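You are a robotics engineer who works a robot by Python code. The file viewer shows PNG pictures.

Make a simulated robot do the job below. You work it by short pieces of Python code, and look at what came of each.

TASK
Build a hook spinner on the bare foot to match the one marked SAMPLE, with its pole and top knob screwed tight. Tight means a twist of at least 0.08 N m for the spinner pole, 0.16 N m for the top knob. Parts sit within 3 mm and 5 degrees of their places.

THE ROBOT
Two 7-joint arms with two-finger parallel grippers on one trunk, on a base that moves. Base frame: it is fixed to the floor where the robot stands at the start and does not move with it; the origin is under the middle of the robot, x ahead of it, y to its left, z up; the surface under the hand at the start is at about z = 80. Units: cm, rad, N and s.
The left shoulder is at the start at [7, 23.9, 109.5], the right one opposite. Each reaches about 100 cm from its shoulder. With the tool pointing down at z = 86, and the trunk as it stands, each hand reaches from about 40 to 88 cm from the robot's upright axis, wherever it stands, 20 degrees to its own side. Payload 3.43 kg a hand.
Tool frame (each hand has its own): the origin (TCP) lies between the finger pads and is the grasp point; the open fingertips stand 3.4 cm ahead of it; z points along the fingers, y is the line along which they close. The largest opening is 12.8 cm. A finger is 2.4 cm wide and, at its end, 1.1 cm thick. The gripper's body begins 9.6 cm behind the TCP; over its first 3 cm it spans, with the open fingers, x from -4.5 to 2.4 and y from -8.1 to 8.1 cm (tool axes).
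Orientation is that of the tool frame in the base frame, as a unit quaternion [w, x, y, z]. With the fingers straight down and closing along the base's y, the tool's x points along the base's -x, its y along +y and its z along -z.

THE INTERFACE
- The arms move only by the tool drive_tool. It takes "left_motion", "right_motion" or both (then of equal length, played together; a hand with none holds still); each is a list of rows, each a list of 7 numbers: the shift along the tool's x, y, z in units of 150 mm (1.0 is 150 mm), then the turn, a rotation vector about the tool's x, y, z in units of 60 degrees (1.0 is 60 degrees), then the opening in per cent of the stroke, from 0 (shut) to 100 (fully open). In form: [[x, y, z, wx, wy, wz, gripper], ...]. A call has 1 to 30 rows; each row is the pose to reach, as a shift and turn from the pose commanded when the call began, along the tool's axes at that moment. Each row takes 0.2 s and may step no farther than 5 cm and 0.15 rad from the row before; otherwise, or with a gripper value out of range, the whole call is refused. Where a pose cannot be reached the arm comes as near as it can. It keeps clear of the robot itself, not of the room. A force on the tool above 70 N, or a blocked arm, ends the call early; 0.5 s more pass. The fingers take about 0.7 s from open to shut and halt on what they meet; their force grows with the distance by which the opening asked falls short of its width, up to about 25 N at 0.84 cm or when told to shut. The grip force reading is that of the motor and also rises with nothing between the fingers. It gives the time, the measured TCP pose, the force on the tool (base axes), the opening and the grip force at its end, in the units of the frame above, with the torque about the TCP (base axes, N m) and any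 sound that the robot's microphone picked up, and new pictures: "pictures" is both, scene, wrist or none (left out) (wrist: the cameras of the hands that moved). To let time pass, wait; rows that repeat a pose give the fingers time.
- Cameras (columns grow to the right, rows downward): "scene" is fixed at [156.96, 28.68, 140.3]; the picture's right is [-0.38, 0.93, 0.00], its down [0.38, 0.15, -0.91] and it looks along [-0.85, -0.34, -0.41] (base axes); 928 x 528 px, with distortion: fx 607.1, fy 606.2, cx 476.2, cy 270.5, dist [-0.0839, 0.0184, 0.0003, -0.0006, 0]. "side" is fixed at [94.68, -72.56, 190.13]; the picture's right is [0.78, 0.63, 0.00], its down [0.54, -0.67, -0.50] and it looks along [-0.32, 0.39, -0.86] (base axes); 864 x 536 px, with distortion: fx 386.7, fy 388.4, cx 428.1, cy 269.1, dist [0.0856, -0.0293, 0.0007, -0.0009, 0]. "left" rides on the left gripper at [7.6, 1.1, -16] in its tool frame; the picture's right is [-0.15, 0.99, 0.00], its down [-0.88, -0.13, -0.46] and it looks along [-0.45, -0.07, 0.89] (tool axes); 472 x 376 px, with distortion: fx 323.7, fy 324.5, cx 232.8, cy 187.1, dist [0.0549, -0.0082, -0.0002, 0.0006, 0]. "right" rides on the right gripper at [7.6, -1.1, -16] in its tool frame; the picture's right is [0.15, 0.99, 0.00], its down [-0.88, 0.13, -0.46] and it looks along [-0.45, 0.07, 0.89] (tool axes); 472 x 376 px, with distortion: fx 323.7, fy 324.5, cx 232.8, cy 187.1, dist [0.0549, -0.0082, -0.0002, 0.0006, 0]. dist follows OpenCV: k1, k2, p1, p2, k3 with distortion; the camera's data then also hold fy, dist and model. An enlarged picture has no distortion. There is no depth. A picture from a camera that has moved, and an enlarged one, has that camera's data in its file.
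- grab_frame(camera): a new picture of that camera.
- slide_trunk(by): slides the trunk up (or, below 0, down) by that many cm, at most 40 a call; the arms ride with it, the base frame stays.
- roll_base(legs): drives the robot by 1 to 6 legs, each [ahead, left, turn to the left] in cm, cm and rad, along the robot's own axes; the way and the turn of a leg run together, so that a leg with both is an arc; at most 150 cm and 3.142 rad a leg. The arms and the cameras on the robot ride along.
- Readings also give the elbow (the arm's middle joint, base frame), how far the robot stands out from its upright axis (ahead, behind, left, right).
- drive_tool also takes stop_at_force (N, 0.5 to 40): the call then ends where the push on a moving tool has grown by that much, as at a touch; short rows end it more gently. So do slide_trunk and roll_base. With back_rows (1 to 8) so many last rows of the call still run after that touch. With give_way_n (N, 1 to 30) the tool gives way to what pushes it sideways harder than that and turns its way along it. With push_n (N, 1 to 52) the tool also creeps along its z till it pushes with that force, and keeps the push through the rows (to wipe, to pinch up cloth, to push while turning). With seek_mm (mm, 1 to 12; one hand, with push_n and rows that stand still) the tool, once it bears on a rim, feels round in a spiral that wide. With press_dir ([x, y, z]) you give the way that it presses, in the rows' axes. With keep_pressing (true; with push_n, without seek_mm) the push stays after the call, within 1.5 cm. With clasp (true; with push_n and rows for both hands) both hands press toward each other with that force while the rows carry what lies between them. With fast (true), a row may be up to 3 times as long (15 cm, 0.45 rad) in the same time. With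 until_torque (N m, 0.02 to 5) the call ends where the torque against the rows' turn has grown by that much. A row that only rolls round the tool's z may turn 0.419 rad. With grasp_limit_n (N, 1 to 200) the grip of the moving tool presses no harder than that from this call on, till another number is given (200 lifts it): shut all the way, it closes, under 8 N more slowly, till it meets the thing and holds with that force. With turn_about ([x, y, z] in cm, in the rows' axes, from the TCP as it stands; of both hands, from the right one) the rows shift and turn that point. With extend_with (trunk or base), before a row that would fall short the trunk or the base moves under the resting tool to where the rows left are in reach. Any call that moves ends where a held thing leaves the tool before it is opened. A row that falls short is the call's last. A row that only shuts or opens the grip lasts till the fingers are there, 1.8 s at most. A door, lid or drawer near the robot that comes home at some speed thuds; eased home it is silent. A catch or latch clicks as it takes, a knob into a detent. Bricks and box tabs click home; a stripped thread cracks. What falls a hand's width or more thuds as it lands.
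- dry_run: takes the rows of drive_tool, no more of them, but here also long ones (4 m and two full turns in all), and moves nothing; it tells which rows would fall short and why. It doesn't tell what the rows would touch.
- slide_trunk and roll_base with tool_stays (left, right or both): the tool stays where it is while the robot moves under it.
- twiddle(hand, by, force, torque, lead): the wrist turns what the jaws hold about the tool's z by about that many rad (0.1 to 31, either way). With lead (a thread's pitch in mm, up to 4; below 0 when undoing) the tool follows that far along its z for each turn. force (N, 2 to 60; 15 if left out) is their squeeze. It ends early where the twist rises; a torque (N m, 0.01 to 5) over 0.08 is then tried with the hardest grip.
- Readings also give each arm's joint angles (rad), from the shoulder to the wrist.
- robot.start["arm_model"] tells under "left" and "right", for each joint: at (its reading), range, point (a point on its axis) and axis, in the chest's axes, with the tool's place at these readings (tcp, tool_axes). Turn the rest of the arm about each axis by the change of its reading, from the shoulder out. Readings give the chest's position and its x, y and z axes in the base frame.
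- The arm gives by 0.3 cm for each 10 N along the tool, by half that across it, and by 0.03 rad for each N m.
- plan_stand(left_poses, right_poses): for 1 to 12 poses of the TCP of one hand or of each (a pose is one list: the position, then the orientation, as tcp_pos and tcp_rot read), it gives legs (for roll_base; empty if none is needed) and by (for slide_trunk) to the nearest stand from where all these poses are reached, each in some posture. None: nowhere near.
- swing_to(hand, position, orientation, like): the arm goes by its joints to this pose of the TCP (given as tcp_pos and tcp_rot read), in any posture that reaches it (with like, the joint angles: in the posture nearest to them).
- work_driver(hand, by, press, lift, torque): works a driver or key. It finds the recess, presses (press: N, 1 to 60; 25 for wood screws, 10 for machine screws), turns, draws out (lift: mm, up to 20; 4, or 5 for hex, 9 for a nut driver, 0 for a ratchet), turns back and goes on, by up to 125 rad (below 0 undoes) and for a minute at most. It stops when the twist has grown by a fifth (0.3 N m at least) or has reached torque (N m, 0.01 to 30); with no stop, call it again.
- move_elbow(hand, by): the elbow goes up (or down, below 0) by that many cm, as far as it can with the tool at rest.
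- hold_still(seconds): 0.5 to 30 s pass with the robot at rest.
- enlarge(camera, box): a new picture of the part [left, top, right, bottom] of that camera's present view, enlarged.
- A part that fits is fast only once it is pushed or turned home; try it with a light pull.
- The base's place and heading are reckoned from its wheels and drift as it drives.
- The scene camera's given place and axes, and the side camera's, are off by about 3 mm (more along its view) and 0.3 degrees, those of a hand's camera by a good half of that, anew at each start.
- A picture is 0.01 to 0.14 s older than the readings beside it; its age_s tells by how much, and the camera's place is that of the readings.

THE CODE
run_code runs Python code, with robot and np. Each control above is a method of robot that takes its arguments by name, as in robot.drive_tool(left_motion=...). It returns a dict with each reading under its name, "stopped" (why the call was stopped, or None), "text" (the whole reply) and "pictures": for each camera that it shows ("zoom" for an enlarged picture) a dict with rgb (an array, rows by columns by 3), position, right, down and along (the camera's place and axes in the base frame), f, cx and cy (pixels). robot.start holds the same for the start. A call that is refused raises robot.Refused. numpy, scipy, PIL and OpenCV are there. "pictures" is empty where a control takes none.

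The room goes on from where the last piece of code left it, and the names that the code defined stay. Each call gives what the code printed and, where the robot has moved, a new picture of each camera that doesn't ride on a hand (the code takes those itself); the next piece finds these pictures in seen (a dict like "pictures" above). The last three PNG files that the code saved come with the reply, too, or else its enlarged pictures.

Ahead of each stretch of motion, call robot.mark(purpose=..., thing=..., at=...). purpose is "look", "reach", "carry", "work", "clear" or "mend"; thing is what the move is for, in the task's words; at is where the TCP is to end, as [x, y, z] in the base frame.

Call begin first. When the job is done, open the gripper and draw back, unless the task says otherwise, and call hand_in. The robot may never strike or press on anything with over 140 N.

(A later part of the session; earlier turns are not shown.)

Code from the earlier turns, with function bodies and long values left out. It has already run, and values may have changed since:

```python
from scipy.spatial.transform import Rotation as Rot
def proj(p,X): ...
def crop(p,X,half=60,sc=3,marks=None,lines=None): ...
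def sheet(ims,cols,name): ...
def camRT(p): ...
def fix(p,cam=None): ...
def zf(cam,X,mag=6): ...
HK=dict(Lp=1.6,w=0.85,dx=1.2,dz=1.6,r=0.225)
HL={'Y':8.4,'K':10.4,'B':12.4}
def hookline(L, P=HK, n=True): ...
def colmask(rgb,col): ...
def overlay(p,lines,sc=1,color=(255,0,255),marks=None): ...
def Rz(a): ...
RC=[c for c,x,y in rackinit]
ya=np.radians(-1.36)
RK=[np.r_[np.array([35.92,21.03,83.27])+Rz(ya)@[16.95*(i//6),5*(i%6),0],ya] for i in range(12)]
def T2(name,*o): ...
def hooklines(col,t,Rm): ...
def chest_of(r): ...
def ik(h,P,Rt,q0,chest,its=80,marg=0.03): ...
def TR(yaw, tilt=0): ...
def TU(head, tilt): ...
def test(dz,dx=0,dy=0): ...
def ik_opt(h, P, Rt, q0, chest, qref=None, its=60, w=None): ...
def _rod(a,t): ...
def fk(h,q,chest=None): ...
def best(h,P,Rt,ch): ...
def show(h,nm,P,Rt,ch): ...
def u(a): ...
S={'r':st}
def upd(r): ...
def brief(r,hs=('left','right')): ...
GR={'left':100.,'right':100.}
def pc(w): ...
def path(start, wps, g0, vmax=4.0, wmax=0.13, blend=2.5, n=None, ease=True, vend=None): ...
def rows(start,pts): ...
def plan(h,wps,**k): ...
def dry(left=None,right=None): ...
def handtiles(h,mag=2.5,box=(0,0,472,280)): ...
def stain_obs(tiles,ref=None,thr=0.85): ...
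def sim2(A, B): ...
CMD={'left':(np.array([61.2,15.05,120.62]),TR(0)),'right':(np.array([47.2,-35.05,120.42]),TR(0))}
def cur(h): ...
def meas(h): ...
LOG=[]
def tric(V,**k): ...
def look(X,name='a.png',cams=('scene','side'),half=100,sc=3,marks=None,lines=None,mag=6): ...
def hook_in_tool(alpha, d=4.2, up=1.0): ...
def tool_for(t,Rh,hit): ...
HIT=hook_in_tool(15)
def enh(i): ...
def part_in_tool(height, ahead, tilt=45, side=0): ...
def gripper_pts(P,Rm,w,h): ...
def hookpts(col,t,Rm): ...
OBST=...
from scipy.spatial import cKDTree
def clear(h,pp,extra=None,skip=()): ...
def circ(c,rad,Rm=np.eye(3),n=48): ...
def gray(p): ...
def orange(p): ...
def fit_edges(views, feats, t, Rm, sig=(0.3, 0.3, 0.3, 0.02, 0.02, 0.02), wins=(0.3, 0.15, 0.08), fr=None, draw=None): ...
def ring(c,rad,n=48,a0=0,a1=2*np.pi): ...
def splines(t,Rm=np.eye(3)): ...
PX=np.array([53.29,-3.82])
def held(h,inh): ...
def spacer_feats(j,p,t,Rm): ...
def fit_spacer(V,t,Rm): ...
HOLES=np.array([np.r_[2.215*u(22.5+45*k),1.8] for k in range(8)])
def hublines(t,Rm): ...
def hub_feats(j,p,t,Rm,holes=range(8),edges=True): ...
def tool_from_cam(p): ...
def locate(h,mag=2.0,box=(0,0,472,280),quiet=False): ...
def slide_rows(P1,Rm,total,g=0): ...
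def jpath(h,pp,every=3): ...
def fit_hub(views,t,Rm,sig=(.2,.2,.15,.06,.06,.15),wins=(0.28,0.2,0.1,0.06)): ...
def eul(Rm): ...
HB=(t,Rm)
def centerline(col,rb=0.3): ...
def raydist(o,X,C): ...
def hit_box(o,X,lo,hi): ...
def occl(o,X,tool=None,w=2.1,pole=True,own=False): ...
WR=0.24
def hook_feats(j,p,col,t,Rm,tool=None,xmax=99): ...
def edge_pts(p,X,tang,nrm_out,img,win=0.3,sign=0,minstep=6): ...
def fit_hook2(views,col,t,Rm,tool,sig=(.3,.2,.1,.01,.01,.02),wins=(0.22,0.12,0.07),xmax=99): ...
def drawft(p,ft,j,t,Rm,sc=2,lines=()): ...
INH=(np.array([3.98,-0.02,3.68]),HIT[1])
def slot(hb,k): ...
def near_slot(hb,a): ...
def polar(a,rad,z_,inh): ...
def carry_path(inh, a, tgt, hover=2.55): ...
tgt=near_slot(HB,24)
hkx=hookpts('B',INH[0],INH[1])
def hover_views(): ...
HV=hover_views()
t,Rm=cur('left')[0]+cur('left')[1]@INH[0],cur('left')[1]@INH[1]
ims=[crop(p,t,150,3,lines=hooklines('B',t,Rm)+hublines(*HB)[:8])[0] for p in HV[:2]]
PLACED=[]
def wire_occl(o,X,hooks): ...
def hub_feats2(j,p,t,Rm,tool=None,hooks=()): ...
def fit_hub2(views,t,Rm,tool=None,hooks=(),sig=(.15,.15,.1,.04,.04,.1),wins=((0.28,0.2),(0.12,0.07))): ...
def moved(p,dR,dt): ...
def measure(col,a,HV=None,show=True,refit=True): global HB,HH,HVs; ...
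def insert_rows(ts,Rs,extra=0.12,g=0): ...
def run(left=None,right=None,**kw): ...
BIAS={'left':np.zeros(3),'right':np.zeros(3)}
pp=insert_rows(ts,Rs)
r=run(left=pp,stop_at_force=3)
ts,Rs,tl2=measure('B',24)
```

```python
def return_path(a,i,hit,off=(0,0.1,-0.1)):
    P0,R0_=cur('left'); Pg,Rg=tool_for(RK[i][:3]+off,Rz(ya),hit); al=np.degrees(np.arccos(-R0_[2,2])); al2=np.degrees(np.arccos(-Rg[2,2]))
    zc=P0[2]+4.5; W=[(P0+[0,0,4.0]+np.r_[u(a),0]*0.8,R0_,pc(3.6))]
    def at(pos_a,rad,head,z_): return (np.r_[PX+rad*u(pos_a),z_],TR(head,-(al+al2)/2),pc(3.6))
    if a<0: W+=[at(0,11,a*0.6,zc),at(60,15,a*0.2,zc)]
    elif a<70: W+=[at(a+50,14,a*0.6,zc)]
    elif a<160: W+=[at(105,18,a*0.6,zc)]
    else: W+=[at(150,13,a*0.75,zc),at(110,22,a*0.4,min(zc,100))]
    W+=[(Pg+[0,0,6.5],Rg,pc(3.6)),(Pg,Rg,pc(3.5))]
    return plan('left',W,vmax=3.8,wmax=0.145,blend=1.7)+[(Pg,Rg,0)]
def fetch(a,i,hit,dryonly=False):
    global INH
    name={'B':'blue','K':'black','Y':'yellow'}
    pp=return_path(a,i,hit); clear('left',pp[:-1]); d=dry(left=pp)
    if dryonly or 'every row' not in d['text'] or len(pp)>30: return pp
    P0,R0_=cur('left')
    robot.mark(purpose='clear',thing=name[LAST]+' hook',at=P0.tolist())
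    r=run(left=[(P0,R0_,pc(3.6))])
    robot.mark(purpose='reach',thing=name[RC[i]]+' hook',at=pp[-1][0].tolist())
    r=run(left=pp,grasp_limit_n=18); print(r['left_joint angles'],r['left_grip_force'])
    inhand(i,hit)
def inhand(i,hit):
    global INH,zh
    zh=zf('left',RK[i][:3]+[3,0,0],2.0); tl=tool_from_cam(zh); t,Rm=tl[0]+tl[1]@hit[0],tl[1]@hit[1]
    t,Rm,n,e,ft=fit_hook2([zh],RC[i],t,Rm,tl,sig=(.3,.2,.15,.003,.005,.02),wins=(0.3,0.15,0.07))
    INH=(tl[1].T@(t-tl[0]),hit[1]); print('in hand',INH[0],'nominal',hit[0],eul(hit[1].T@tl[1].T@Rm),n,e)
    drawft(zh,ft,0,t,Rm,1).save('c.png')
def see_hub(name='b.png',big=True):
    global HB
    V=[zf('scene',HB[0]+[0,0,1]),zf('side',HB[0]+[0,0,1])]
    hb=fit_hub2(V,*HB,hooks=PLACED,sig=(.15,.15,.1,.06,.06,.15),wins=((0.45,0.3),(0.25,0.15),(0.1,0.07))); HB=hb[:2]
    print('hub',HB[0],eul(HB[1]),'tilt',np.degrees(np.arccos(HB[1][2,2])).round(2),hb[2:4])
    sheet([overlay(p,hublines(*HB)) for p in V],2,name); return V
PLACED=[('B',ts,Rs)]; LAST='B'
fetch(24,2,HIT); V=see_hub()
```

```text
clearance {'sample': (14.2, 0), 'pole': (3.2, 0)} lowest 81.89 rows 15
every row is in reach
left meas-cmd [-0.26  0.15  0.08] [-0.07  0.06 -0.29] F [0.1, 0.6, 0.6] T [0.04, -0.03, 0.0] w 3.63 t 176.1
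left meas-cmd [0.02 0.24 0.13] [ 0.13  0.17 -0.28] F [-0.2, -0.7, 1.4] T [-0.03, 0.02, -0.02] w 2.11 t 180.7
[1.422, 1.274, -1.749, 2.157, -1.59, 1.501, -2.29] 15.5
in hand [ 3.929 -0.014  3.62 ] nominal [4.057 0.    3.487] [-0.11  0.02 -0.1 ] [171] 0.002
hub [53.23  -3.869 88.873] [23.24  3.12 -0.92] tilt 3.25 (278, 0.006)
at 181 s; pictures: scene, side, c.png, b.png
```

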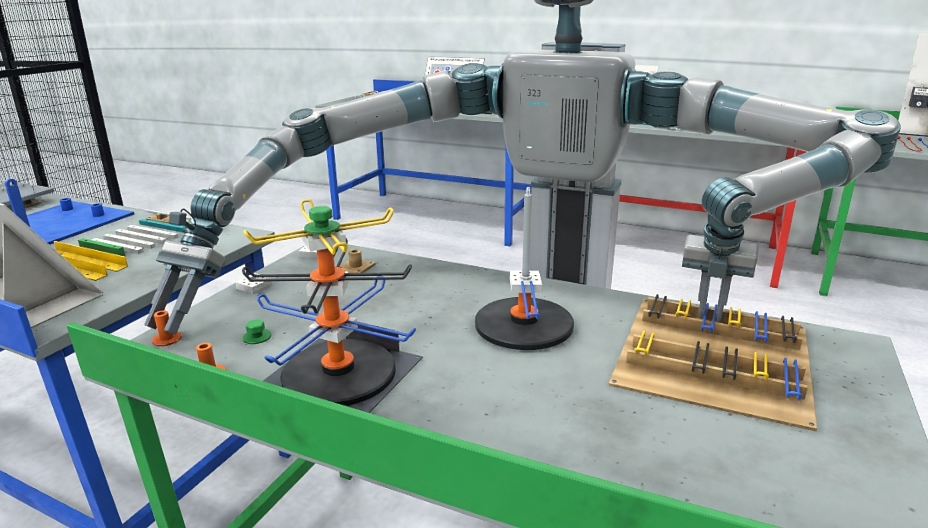

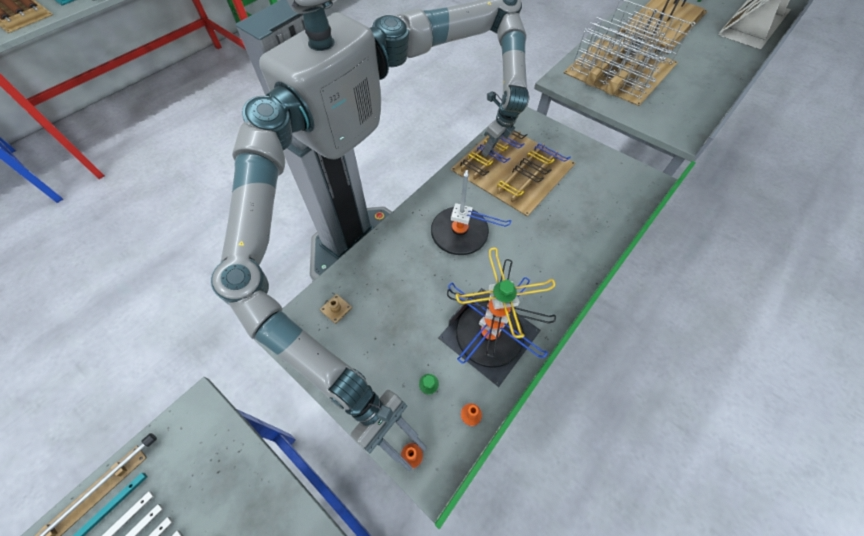

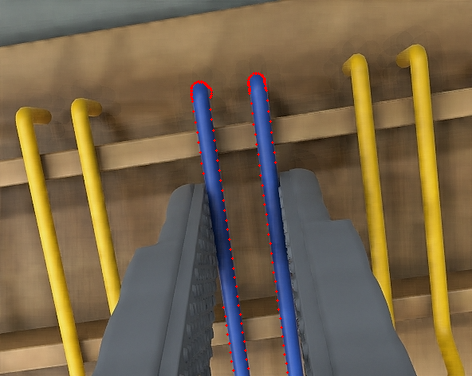

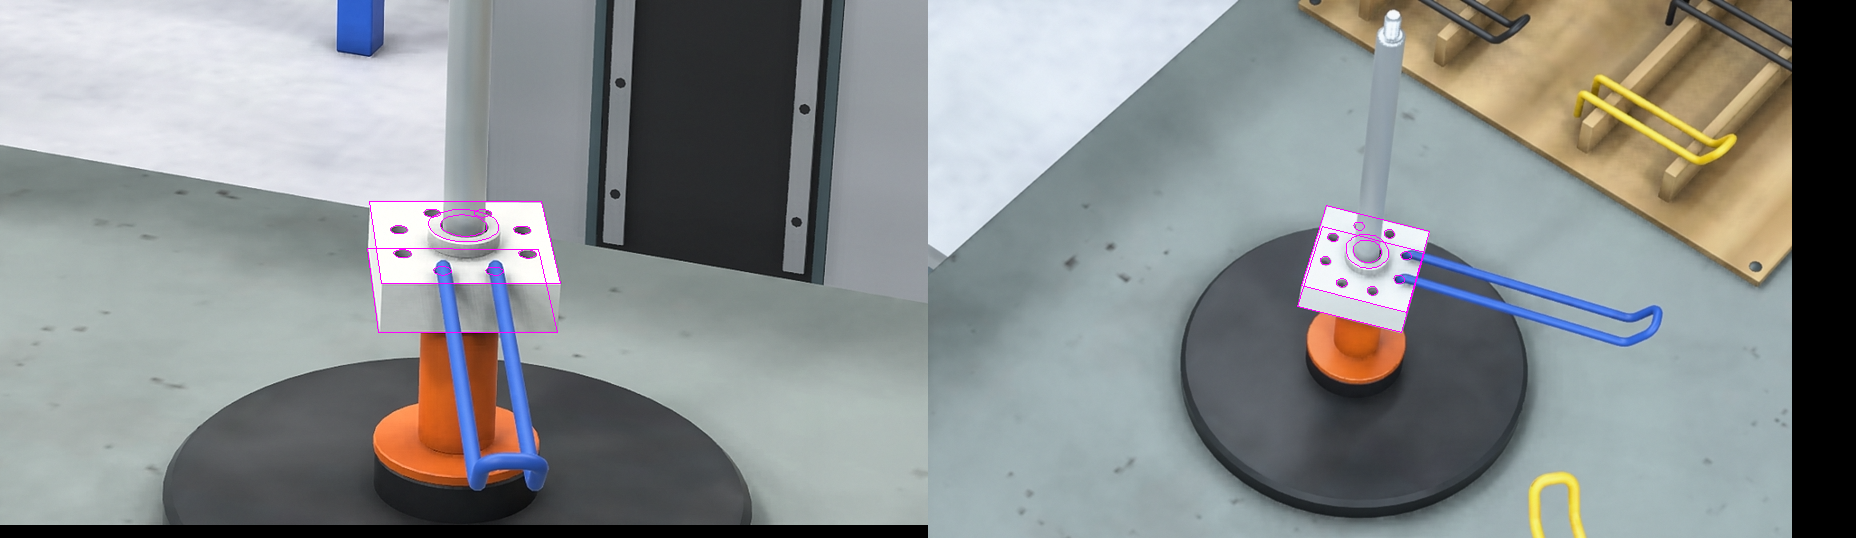

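```python
def carry(col,a,dryonly=False,bias=(0.1,-0.15,-0.1)):
    name={'B':'blue','K':'black','Y':'yellow'}
    t,Rk=near_slot(HB,a); pp=carry_path(INH,a,(t+np.array(bias),Rk))
    clear('left',pp,hookpts(col,*INH)); d=dry(left=pp)
    if dryonly or 'every row' not in d['text'] or len(pp)>30: print([(P+Rm@INH[0]).round(1).tolist() for P,Rm,g in pp]); return pp
    robot.mark(purpose='carry',thing=name[col]+' hook',at=pp[-1][0].tolist())
    r=run(left=pp); print(r['left_joint angles'])
    return measure(col,a)
def resample_ok(pp,start):
    Ps=[start]+[(p[0],p[1]) for p in pp]
    return max(np.linalg.norm(b[0]-a[0]) for a,b in zip(Ps,Ps[1:])),max(Rot.from_matrix(a[1].T@b[1]).magnitude() for a,b in zip(Ps,Ps[1:]))
pp=carry('B',203,dryonly=True); print(resample_ok(pp,cur('left'))); jpath('left',pp)
```

```text
clearance {'sample': (24.6, 29), 'pole': (2.0, 29)} lowest 82.97 rows 30
left hand would fall short: row 22, 23, 26, 27, 28, 29, 30 (row 22: joint 4 at its end (1 is at the shoulder); short by 1.6 cm and 0.122 rad; another posture of the arm reaches the last pose; with extend_with the robot looks for a place from which the rows are in reach)
[[36.2, 31.1, 84.1], [36.3, 31.1, 86.6], [36.6, 30.3, 89.0], [37.3, 28.3, 89.9], [38.2, 26.3, 90.6], [39.2, 24.2, 91.2], [40.2, 22.2, 91.9], [41.4, 20.3, 92.5], [42.6, 18.4, 93.2], [43.8, 16.6, 93.9], [45.1, 14.8, 94.5], [46.5, 13.2, 95.2], [47.9, 11.6, 95.9], [49.1, 10.1, 96.5], [49.6, 8.7, 96.7], [49.5, 7.3, 96.6], [49.3, 6.0, 96.6], [49.1, 4.8, 96.5], [48.9, 3.7, 96.5], [48.6, 2.7, 96.4], [48.3, 1.7, 96.3], [47.9, 0.8, 96.3], [47.5, -0.1, 96.2], [47.9, -1.0, 96.1], [48.7, -2.0, 96.0], [49.4, -2.9, 95.9], [50.0, -3.8, 95.7], [50.6, -4.6, 95.4], [51.3, -4.8, 94.2], [51.7, -4.7, 93.5]]
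(np.float64(2.5194345311148467), 0.1390159448456593)
[[  1.42   1.28  -1.57   2.18  -1.48   1.63  -2.21   0.   117.92]
 [  1.45   1.23  -1.54   2.16  -1.39   1.58  -1.77   0.   118.25]
 [  1.48   1.17  -1.51   2.16  -1.36   1.5   -1.3    0.   118.65]
 [  1.51   1.11  -1.48   2.19  -1.39   1.43  -0.8    0.   119.14]
 [  1.53   1.03  -1.47   2.25  -1.48   1.38  -0.23   0.   119.59]
 [  1.53   0.93  -1.47   2.4   -1.65   1.4    0.44   0.01 119.49]
 [  1.53   0.75  -1.47   2.51  -1.77   1.53   1.14   0.01 119.34]
 [  1.56   0.52  -1.51   2.5   -1.78   1.66   1.76   0.01 119.95]
 [  1.62   0.36  -1.58   2.32  -1.73   1.66   2.17   0.01 122.24]
 [  1.58   0.31  -1.62   2.22  -1.75   1.66   2.31   0.   120.73]]
at 181 s; pictures: scene, side
```

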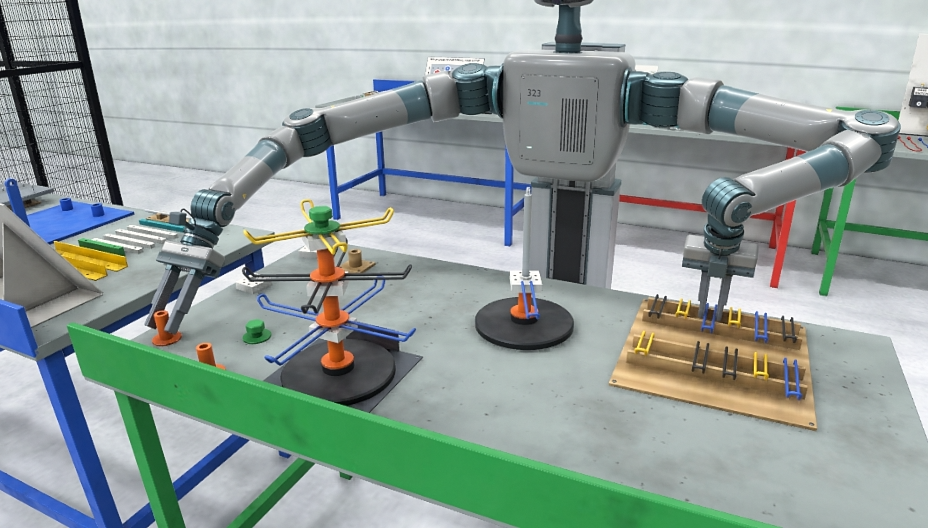

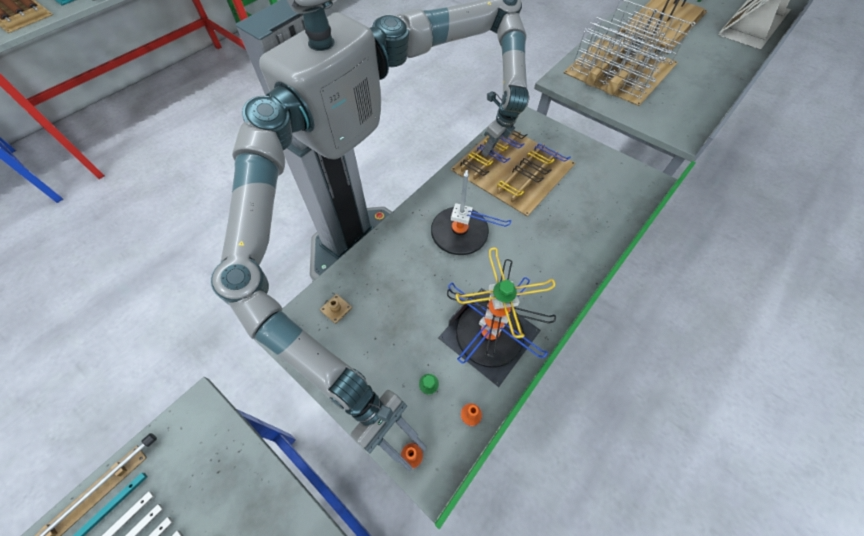

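```python
def carry_path(inh,a,tgt,hover=2.55):
    P0,R0_=cur('left'); t,Rk=tgt; zc=t[2]+5.0; W=[]
    W.append((P0+[0,0,6.0],R0_,0))
    def at(pos_a,rad,head,z_): return (*tool_for(np.r_[PX+rad*u(pos_a),z_],Rz(np.radians(head)),inh),0)
    if a<0: W+=[at(60,11,a*0.2,zc+0.5),at(0,5.5,a*0.65,zc+0.3)]
    elif a<70: W+=[at(a+35,8,a*0.8,zc+0.3)]
    elif a<160: W+=[at(92,10,a*0.84,zc+0.3)]
    else: W+=[at(88,17,a*0.45,zc+0.8),at(100,6.5,a*0.82,zc+0.4),at(a-42,4.0,a*0.96,zc+0.1)]
    W.append((*tool_for(t+Rk@[0.9,0,0]+[0,0,4.6],Rk,inh),0))
    W.append((*tool_for(t+Rk@[0,0,hover],Rk,inh),0))
    pp=plan('left',W,vmax=3.6,wmax=0.14,blend=1.6)
    if len(pp)>30:
        k=len(pp)//2; return pp
    return pp
pp=carry('B',203,dryonly=True); print(resample_ok(pp,cur('left'))); jpath('left',pp)
```

```text
clearance {'sample': (24.6, 29), 'pole': (2.0, 29)} lowest 82.97 rows 30
left hand would fall short: row 26, 27, 28, 29, 30 (row 26: joint 6, 7 at its end (1 is at the shoulder); short by 0.5 cm and 1.361 rad; another posture of the arm reaches the last pose; with extend_with the robot looks for a place from which the rows are in reach)
[[36.2, 31.1, 84.1], [36.3, 31.1, 86.6], [36.7, 30.4, 89.1], [37.8, 28.7, 89.9], [39.0, 26.9, 90.6], [40.4, 25.2, 91.2], [41.8, 23.5, 91.9], [43.3, 21.8, 92.6], [44.9, 20.3, 93.2], [46.5, 18.7, 93.9], [48.2, 17.3, 94.5], [49.9, 15.9, 95.2], [51.7, 14.7, 95.9], [53.3, 13.4, 96.5], [53.9, 12.1, 96.7], [53.9, 10.7, 96.6], [53.8, 9.4, 96.6], [53.8, 8.2, 96.6], [53.6, 7.1, 96.5], [53.5, 6.0, 96.5], [53.2, 5.0, 96.4], [52.9, 4.1, 96.4], [52.5, 3.2, 96.3], [52.0, 2.1, 96.3], [51.3, 0.7, 96.2], [50.6, -0.7, 96.1], [49.9, -2.2, 96.0], [50.4, -4.1, 95.6], [51.2, -4.7, 94.3], [51.7, -4.7, 93.5]]
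(np.float64(2.5469310042437785), 0.13931641301532613)
[[  1.42   1.28  -1.57   2.17  -1.48   1.63  -2.22   0.   117.94]
 [  1.45   1.22  -1.53   2.11  -1.39   1.59  -1.81   0.   118.26]
 [  1.48   1.17  -1.51   2.08  -1.36   1.52  -1.38   0.   118.65]
 [  1.5    1.11  -1.48   2.06  -1.37   1.45  -0.92   0.   119.12]
 [  1.53   1.05  -1.46   2.1   -1.45   1.4   -0.4    0.   119.53]
 [  1.53   0.99  -1.47   2.26  -1.61   1.39   0.25   0.   119.47]
 [  1.53   0.85  -1.47   2.38  -1.75   1.48   0.92   0.01 119.33]
 [  1.53   0.64  -1.48   2.42  -1.8    1.64   1.57   0.01 119.19]
 [  1.65   0.38  -1.62   2.36  -1.74   1.66   2.2    0.01 123.42]
 [  1.58   0.31  -1.62   2.22  -1.75   1.66   2.31   0.   120.73]]
at 181 s; pictures: scene, side
```

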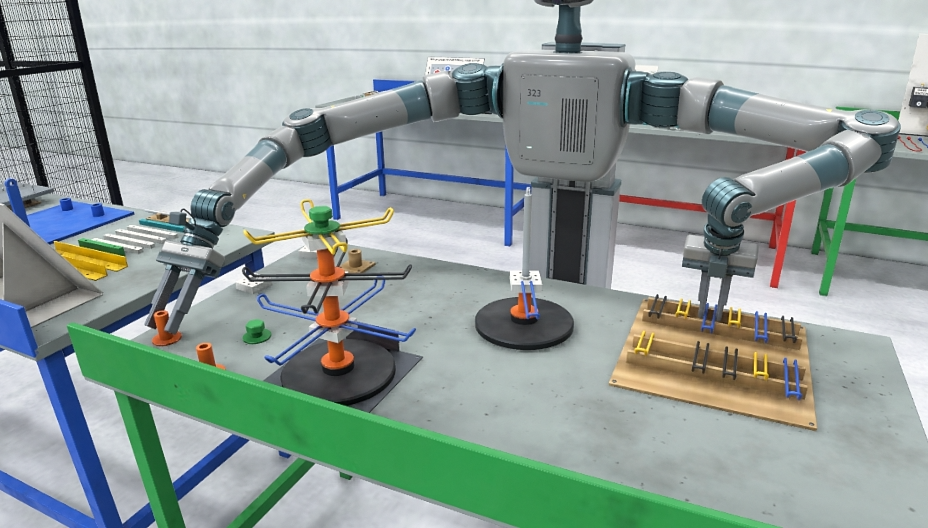

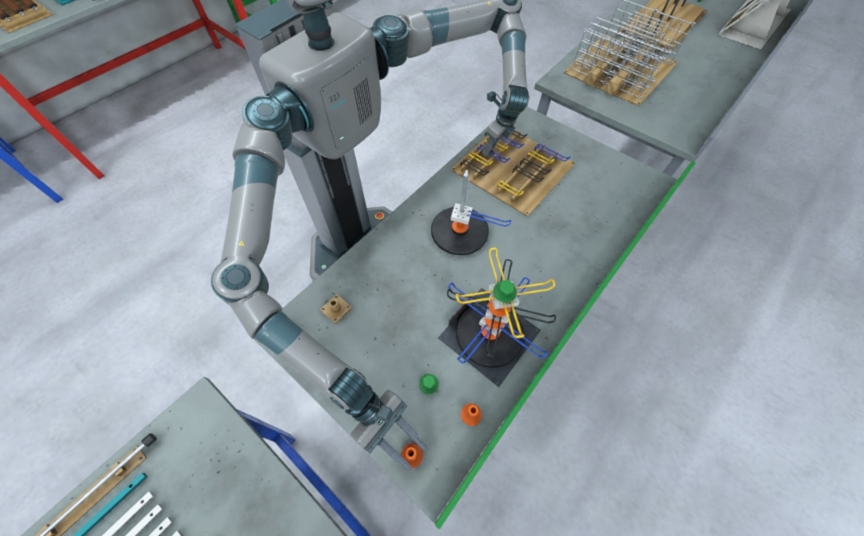

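```python
def rows(start,pts):
    p0,R0_=start; out=[]; prev=np.zeros(3)
    for P,Rm,g in pts:
        v=Rot.from_matrix(R0_.T@Rm).as_rotvec(); n=np.linalg.norm(v)
        if n>1e-6:
            v2=v-2*np.pi*v/n
            if np.linalg.norm(v2-prev)<np.linalg.norm(v-prev): v=v2
        prev=v; out.append(list(map(float,np.r_[R0_.T@(P-p0)/15,v/np.radians(60),np.clip(g,0,100)])))
    return out
res=carry('B',203)
if isinstance(res,tuple): ts,Rs,tl2=res
```

```text
clearance {'sample': (24.6, 29), 'pole': (2.0, 29)} lowest 82.97 rows 30
every row is in reach
left meas-cmd [-0.19  0.2   0.1 ] [ 0.12  0.02 -0.16] F [-0.4, -0.4, -0.4] T [-0.02, 0.01, -0.03] w 2.11 t 188.0
[1.639, 0.314, -1.653, 2.241, -1.723, 1.616, 2.332]
hub [53.233 -3.87  88.869] [23.2   3.06 -0.89] (245, 0.006) handcam (114, 0.005) true-cmd [-0.2   0.27  0.2 ]
tip in slot frame: hand only [ 0.067 -0.148  0.985] all [ 0.07  -0.136  0.973] rot [-0.04 -0.25  0.17] [80, 186, 141] 0.006 inh [ 3.907 -0.009  3.634]
at 188 s; pictures: scene, side, a.png
```

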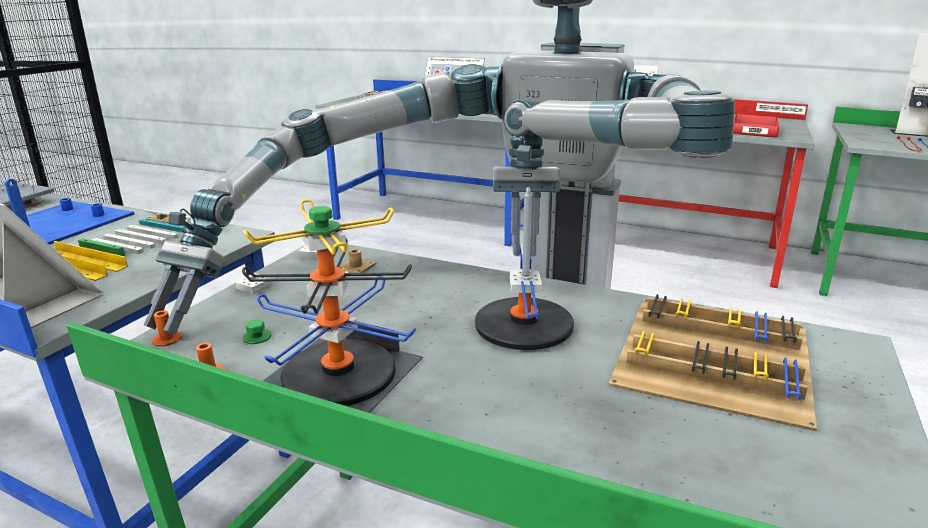

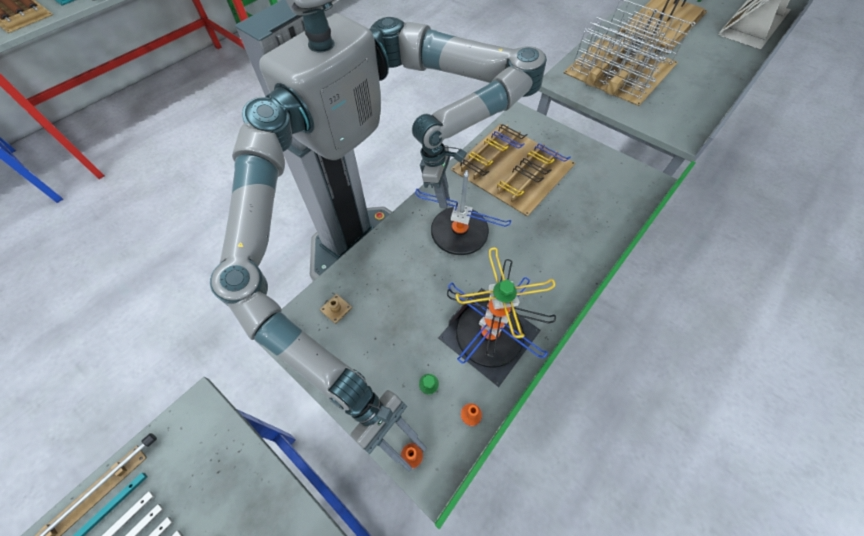

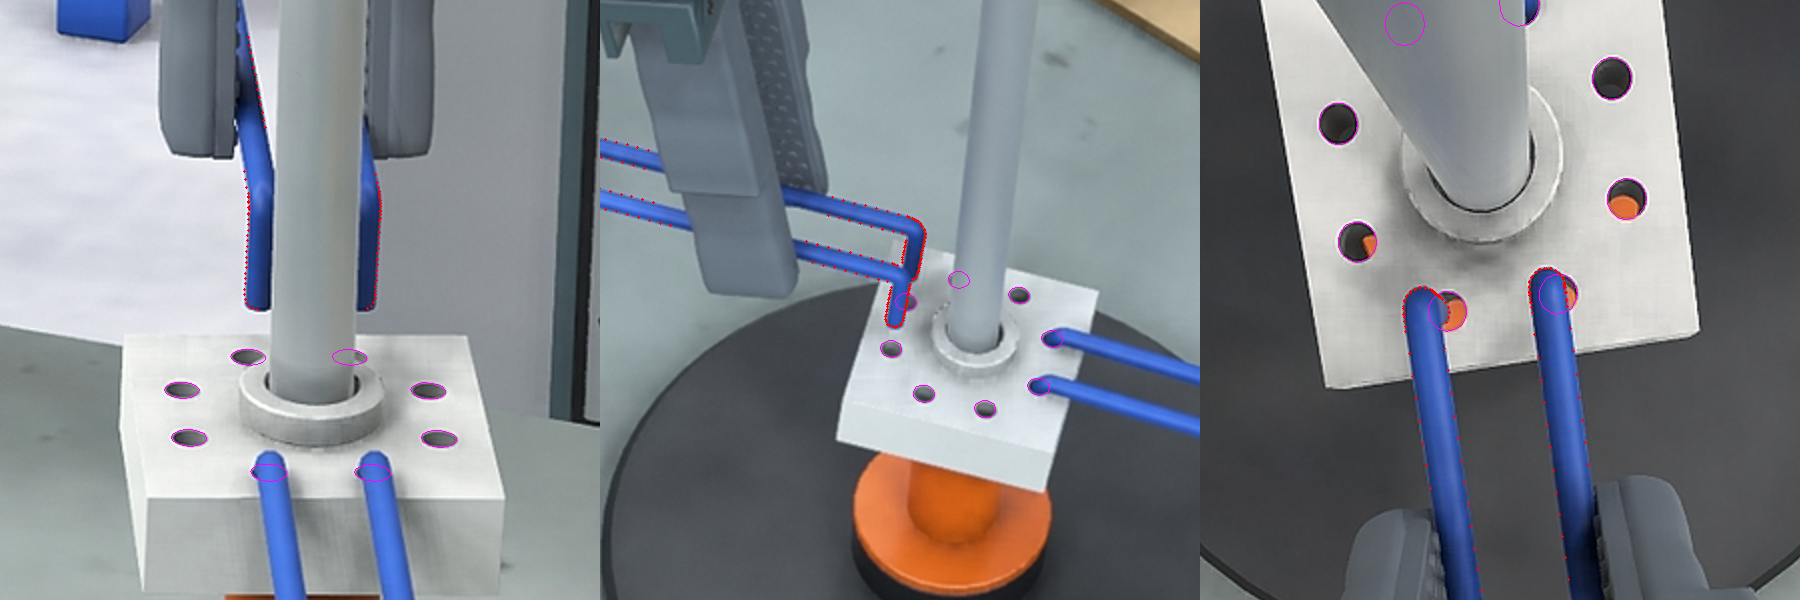

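```python
ZH=88.8
def insert_rows(ts,Rs,extra=0.12,g=0,level=True):
    t2,R2=HH; P0,R0_=cur('left'); zs=Rs[:,2]
    h0=(t2-ts)@zs; inh=(tl2[1].T@(t2-tl2[0]),tl2[1].T@R2); out=[]
    gap=h0-1.9+WR
    yaw=np.arctan2(Rs[1,0],Rs[0,0]); Rl=Rz(yaw); ctr=HB[0]+HB[1]@[0,0,1.2]; tlv=np.r_[ctr[:2],ZH]+Rl@[2.047,0,1.8+WR]
    hs=[h0-gap*0.35,h0-gap+0.22,h0-gap-0.05,h0-gap-0.3,h0-gap-0.65,0.6,0.3,0.1,-extra]
    bl=[0,0,0,0,0,0.1,0.4,0.75,1] if level else [0]*9
    for h_,b in zip(hs,bl):
        Rb=Rot.from_rotvec(Rot.from_matrix(Rl@Rs.T).as_rotvec()*b).as_matrix()@Rs
        P,Rt=tool_for(ts*(1-b)+tlv*b+Rb[:,2]*h_,Rb,inh); out.append((P0+P-tl2[0],Rt@tl2[1].T@R0_,g))
    return out
def insert(col,a,level=True):
    global ts,Rs,tl2
    name={'B':'blue','K':'black','Y':'yellow'}
    pp=insert_rows(ts,Rs,level=level)
    robot.mark(purpose='carry',thing=name[col]+' hook',at=pp[-1][0].tolist())
    r=run(left=pp,stop_at_force=3.5)
    ts,Rs,tl2=measure(col,a)
insert('B',203)
```

```text
STOP stopped in row 9 (left hand): the force on the tool changed by as much as was asked; the commanded pose now lies on the row's line, as far along as the tool got
left meas-cmd [-0.05 -0.05  0.01] [-0.39  0.43 -0.26] F [0.6, 0.5, 0.1] T [0.01, 0.0, -0.05] w 2.11 t 190.6
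hub [53.291 -3.873 88.796] [24.36 -0.03  0.12] (234, 0.006) handcam (100, 0.003) true-cmd [-0.18  0.14  0.02]
tip in slot frame: hand only [-0.061 -0.039 -1.629] all [-0.022  0.032 -1.669] rot [-1.08 -0.31 -0.07] [49, 132, 138] 0.008 inh [ 3.938 -0.017  3.627]
at 191 s; pictures: scene, side, a.png
```

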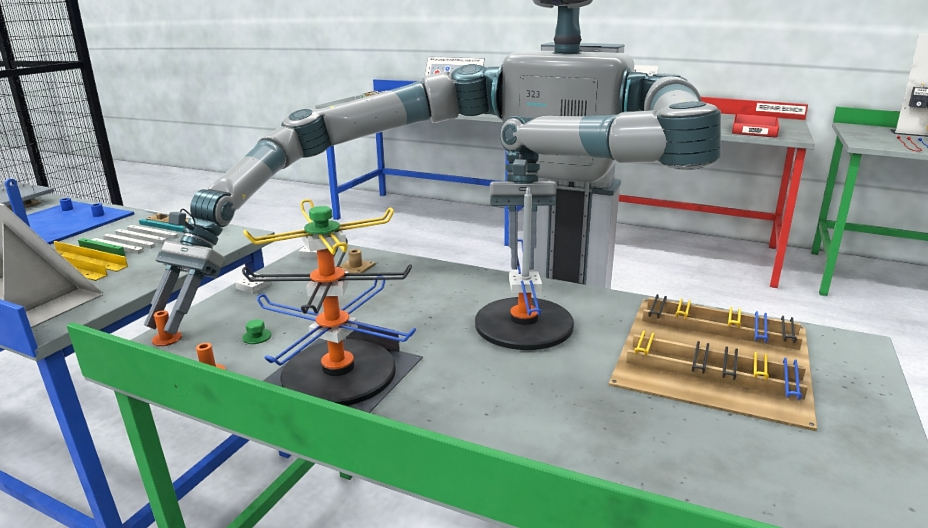

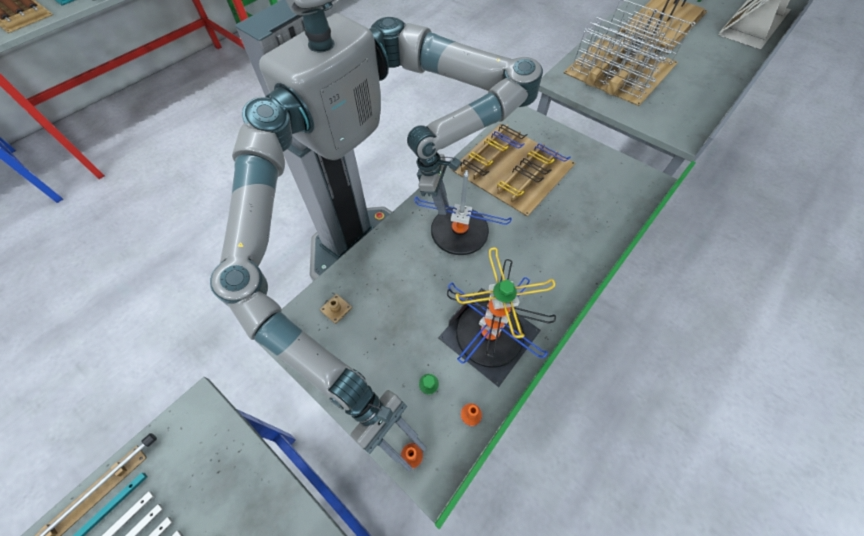

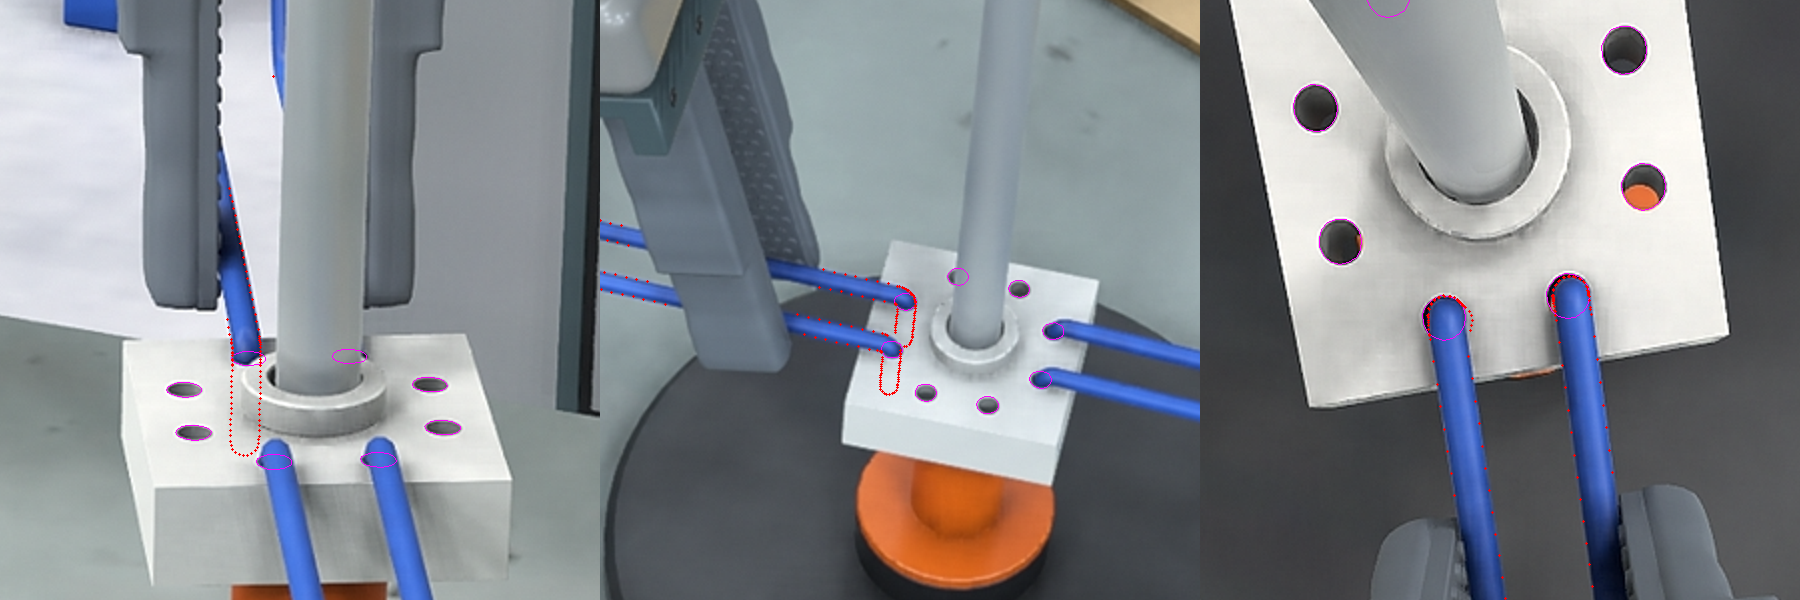

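```python
def return_path(a,i,hit,off=(0.05,-0.05,-0.12)):
    P0,R0_=cur('left'); Pg,Rg=tool_for(RK[i][:3]+off,Rz(ya),hit); al=np.degrees(np.arccos(-R0_[2,2])); al2=np.degrees(np.arccos(-Rg[2,2]))
    zc=P0[2]+4.5; W=[(P0+[0,0,3.6]+np.r_[u(a),0]*0.3,R0_,pc(3.6))]
    def at(pos_a,rad,head,z_): return (np.r_[PX+rad*u(pos_a),z_],TR(head,-(al+al2)/2),pc(3.6))
    if a<0: W+=[at(0,10,a*0.62,zc),at(60,15,a*0.25,zc)]
    elif a<70: W+=[at(a+50,14,a*0.6,zc)]
    elif a<160: W+=[at(105,18,a*0.66,zc)]
    else: W+=[at(a-45,7.5,a*0.92,zc),at(112,12,a*0.76,zc),at(98,24,a*0.44,(zc+Pg[2]+9)/2)]
    W+=[(Pg+[0,0,6.0],Rg,pc(3.6)),(Pg,Rg,pc(3.5))]
    pp=plan('left',W,vmax=4.2,wmax=0.146,blend=1.7)
    return pp
def fetch(a,i,hit,dryonly=False):
    name={'B':'blue','K':'black','Y':'yellow'}
    pp=return_path(a,i,hit); clear('left',pp); print(resample_ok(pp,cur('left')))
    if len(pp)>30: print('too long'); return pp
    d=dry(left=pp)
    if dryonly or 'every row' not in d['text']: return pp
    P0,R0_=cur('left')
    robot.mark(purpose='clear',thing=name[LAST]+' hook',at=P0.tolist())
    r=run(left=[(P0,R0_,pc(3.6))])
    robot.mark(purpose='reach',thing=name[RC[i]]+' hook',at=pp[-1][0].tolist())
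    shut=[(pp[-1][0],pp[-1][1],0)]
    if len(pp)<30: r=run(left=pp+shut,grasp_limit_n=18)
    else: r=run(left=pp); r=run(left=shut,grasp_limit_n=18)
    print(r['left_joint angles'],r['left_grip_force'])
    inhand(i,hit); see_hub()
PLACED.append(('B',ts,Rs))
pp=fetch(203,4,HIT)
```

```text
clearance {'sample': (25.0, 0), 'pole': (3.3, 0)} lowest 81.87 rows 29
(np.float64(2.885736635533269), 0.14444498927296534)
every row is in reach
left meas-cmd [-0.22  0.08  0.03] [-0.28  0.45 -0.24] F [-0.1, -0.7, 0.2] T [-0.01, -0.04, 0.0] w 3.65 t 191.2
left meas-cmd [ 0.13  0.2  -0.19] [ 0.02  0.4  -0.26] F [0.9, -0.2, 1.2] T [-0.01, 0.02, 0.01] w 2.12 t 198.9
[1.503, 1.407, -1.827, 1.991, -1.573, 1.506, -2.588] 15.4
in hand [ 4.104 -0.009  3.267] nominal [4.057 0.    3.487] [-0.15 -0.15 -0.14] [171] 0.002
hub [53.276 -3.854 88.8  ] [23.95 -0.03  0.03] tilt 0.04 (245, 0.006)
at 199 s; pictures: scene, side, c.png, b.png
```

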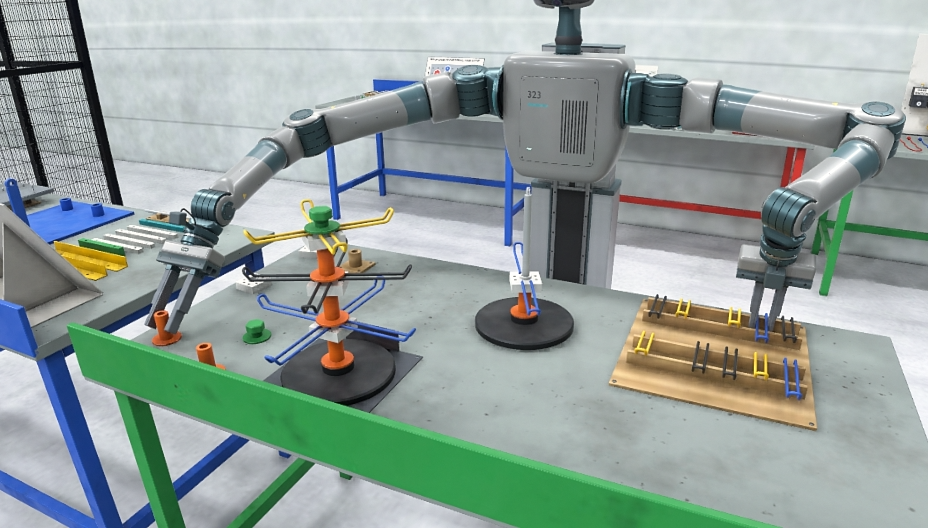

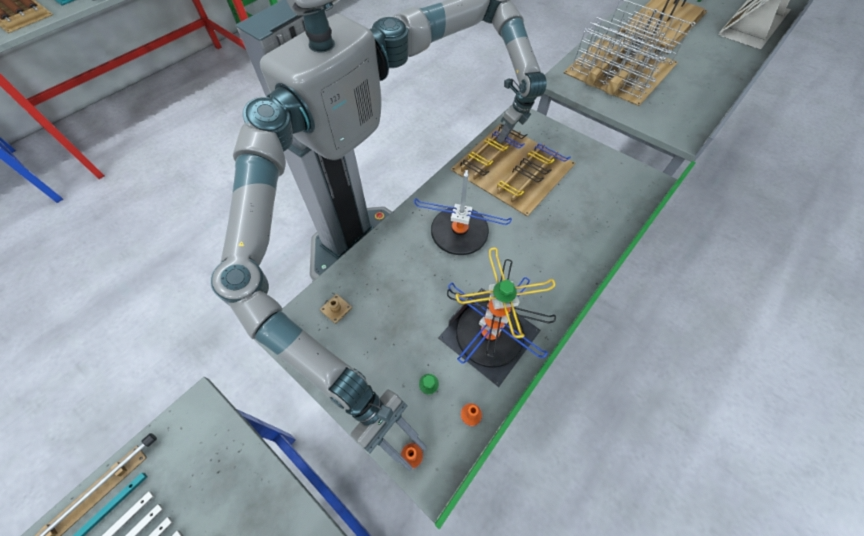

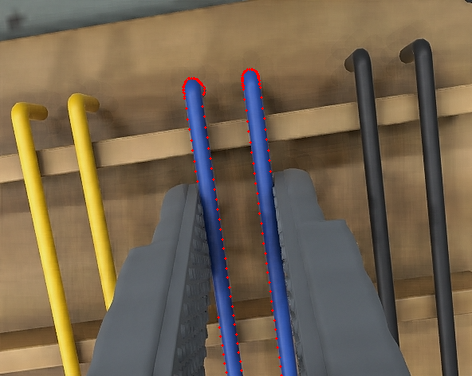

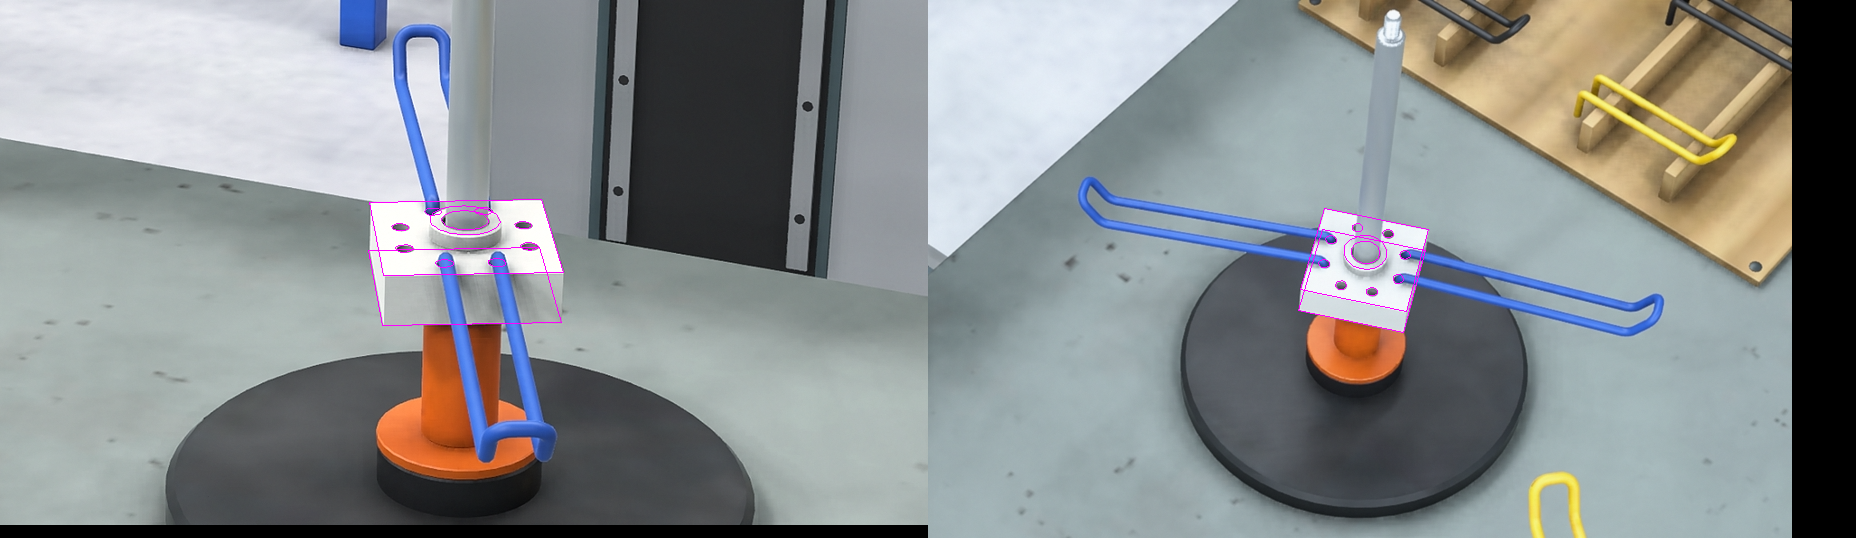

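```python
def setobst():
    OBST['built']=np.concatenate([hookpts(c,t,Rm) for c,t,Rm in PLACED+DONE])
DONE=[]; setobst()
def forearm_clear(h,pp):
    ch=chest_of(S['r']); q=np.array(S['r'][h+'_joint angles']); best_=[]
    for P,Rm,g in pp[::2]+pp[-1:]:
        q,e,m,j,el=ik_opt(h,P,Rm,q,ch,its=25); pts=fk(h,q,ch)[2]
        C=np.r_[np.linspace(pts[3],pts[4],5),np.linspace(pts[4],pts[5],12)]
        best_.append([cKDTree(o).query(C)[0].min() for o in (OBST['pole'],OBST['sample'])])
    print('forearm axis to pole, sample',np.min(best_,0).round(1),'last q',q.round(2))
pp=carry('B',-66,dryonly=True); forearm_clear('left',pp+[(pp[-1][0]-[0,0,2.7],pp[-1][1],0)]); jpath('left',pp)
```

```text
clearance {'sample': (9.5, 17), 'pole': (2.4, 22), 'built': (1.8, 22)} lowest 82.94 rows 23
every row is in reach
[[36.5, 41.0, 84.4], [36.5, 40.9, 87.0], [37.2, 39.8, 89.4], [38.9, 37.1, 90.1], [40.8, 34.1, 90.7], [42.6, 31.2, 91.3], [44.5, 28.3, 91.8], [46.3, 25.4, 92.4], [48.2, 22.5, 93.0], [50.0, 19.5, 93.5], [51.9, 16.6, 94.1], [53.7, 13.7, 94.7], [55.6, 10.8, 95.3], [57.4, 7.9, 95.8], [58.6, 5.1, 96.2], [58.7, 2.6, 96.2], [58.7, 0.0, 96.1], [58.7, -2.5, 96.1], [58.0, -4.2, 95.9], [56.5, -5.2, 95.7], [55.1, -6.2, 95.3], [54.4, -6.1, 94.1], [54.2, -5.9, 93.3]]
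forearm axis to pole, sample [ 9.2 17. ] last q [ 1.59  0.12 -1.72  1.59 -1.47  1.68 -2.83]
[[  1.4    1.43  -1.61   2.02  -1.54   1.62  -2.57   0.   118.05]
 [  1.58   1.25  -1.7    2.03  -1.45   1.66  -2.43   0.   119.48]
 [  1.61   1.    -1.69   1.95  -1.39   1.66  -2.32   0.   120.39]
 [  1.64   0.75  -1.69   1.78  -1.34   1.66  -2.28   0.   121.72]
 [  1.68   0.5   -1.72   1.54  -1.28   1.66  -2.33   0.   123.52]
 [  1.71   0.27  -1.76   1.43  -1.27   1.66  -2.56   0.   124.9 ]
 [  1.69   0.14  -1.73   1.48  -1.34   1.69  -2.77   0.01 124.47]
 [  1.64   0.12  -1.71   1.6   -1.42   1.69  -2.83   0.01 122.5 ]]
at 199 s; pictures: scene, side
```

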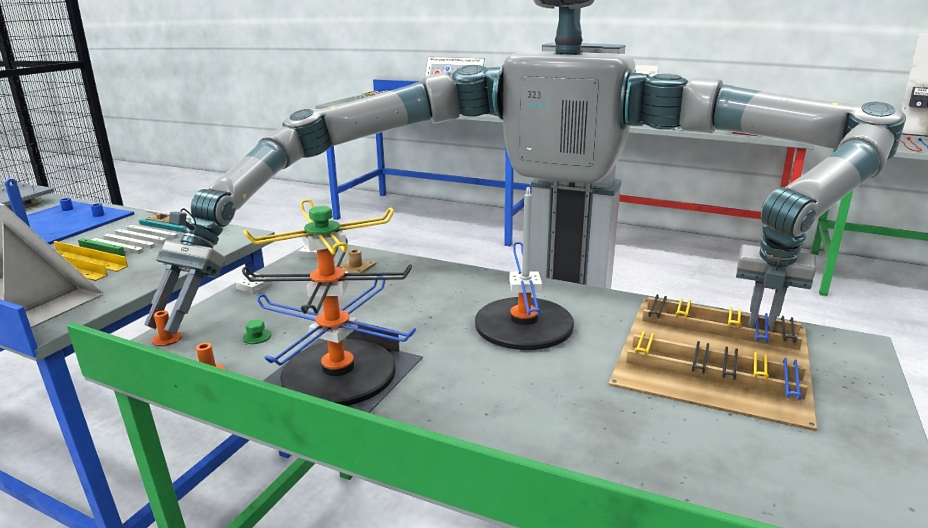

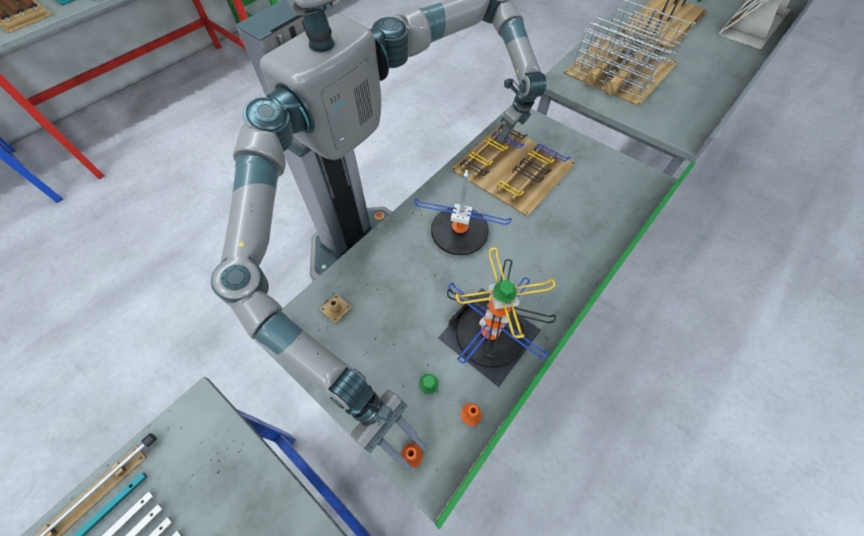

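```python
res=carry('B',-66,bias=(0.1,-0.2,-0.15))
if isinstance(res,tuple): ts,Rs,tl2=res
brief(S['r'],['left'])
```

```text
clearance {'sample': (9.6, 17), 'pole': (2.4, 22), 'built': (1.9, 22)} lowest 82.94 rows 23
every row is in reach
left meas-cmd [-0.18  0.23 -0.26] [-0.28  0.55 -0.16] F [0.3, 0.9, -0.3] T [0.03, 0.02, 0.02] w 2.12 t 204.7
[1.613, 0.141, -1.67, 1.627, -1.445, 1.719, -2.815]
hub [53.249 -3.86  88.776] [23.93 -0.05  0.02] (115, 0.004) handcam (61, 0.012) true-cmd [-0.27  0.21 -0.13]
tip in slot frame: hand only [-0.054 -0.151  0.617] all [-0.033 -0.144  0.641] rot [ 0.02 -0.61 -0.33] [135, 88, 144] 0.009 inh [ 4.092 -0.01   3.249]
t 204.7 stopped: None chest z 119.75
left [55.98, -10.09, 95.07] [-0.112, 0.542, 0.83, 0.067] F [0.3, 0.9, -0.3] T [0.03, 0.02, 0.02] w 2.12 gf 16.2 q [1.613, 0.141, -1.67, 1.627, -1.445, 1.719, -2.815] el [51.63, 17.35, 121.54]
at 205 s; pictures: scene, side, a.png
```

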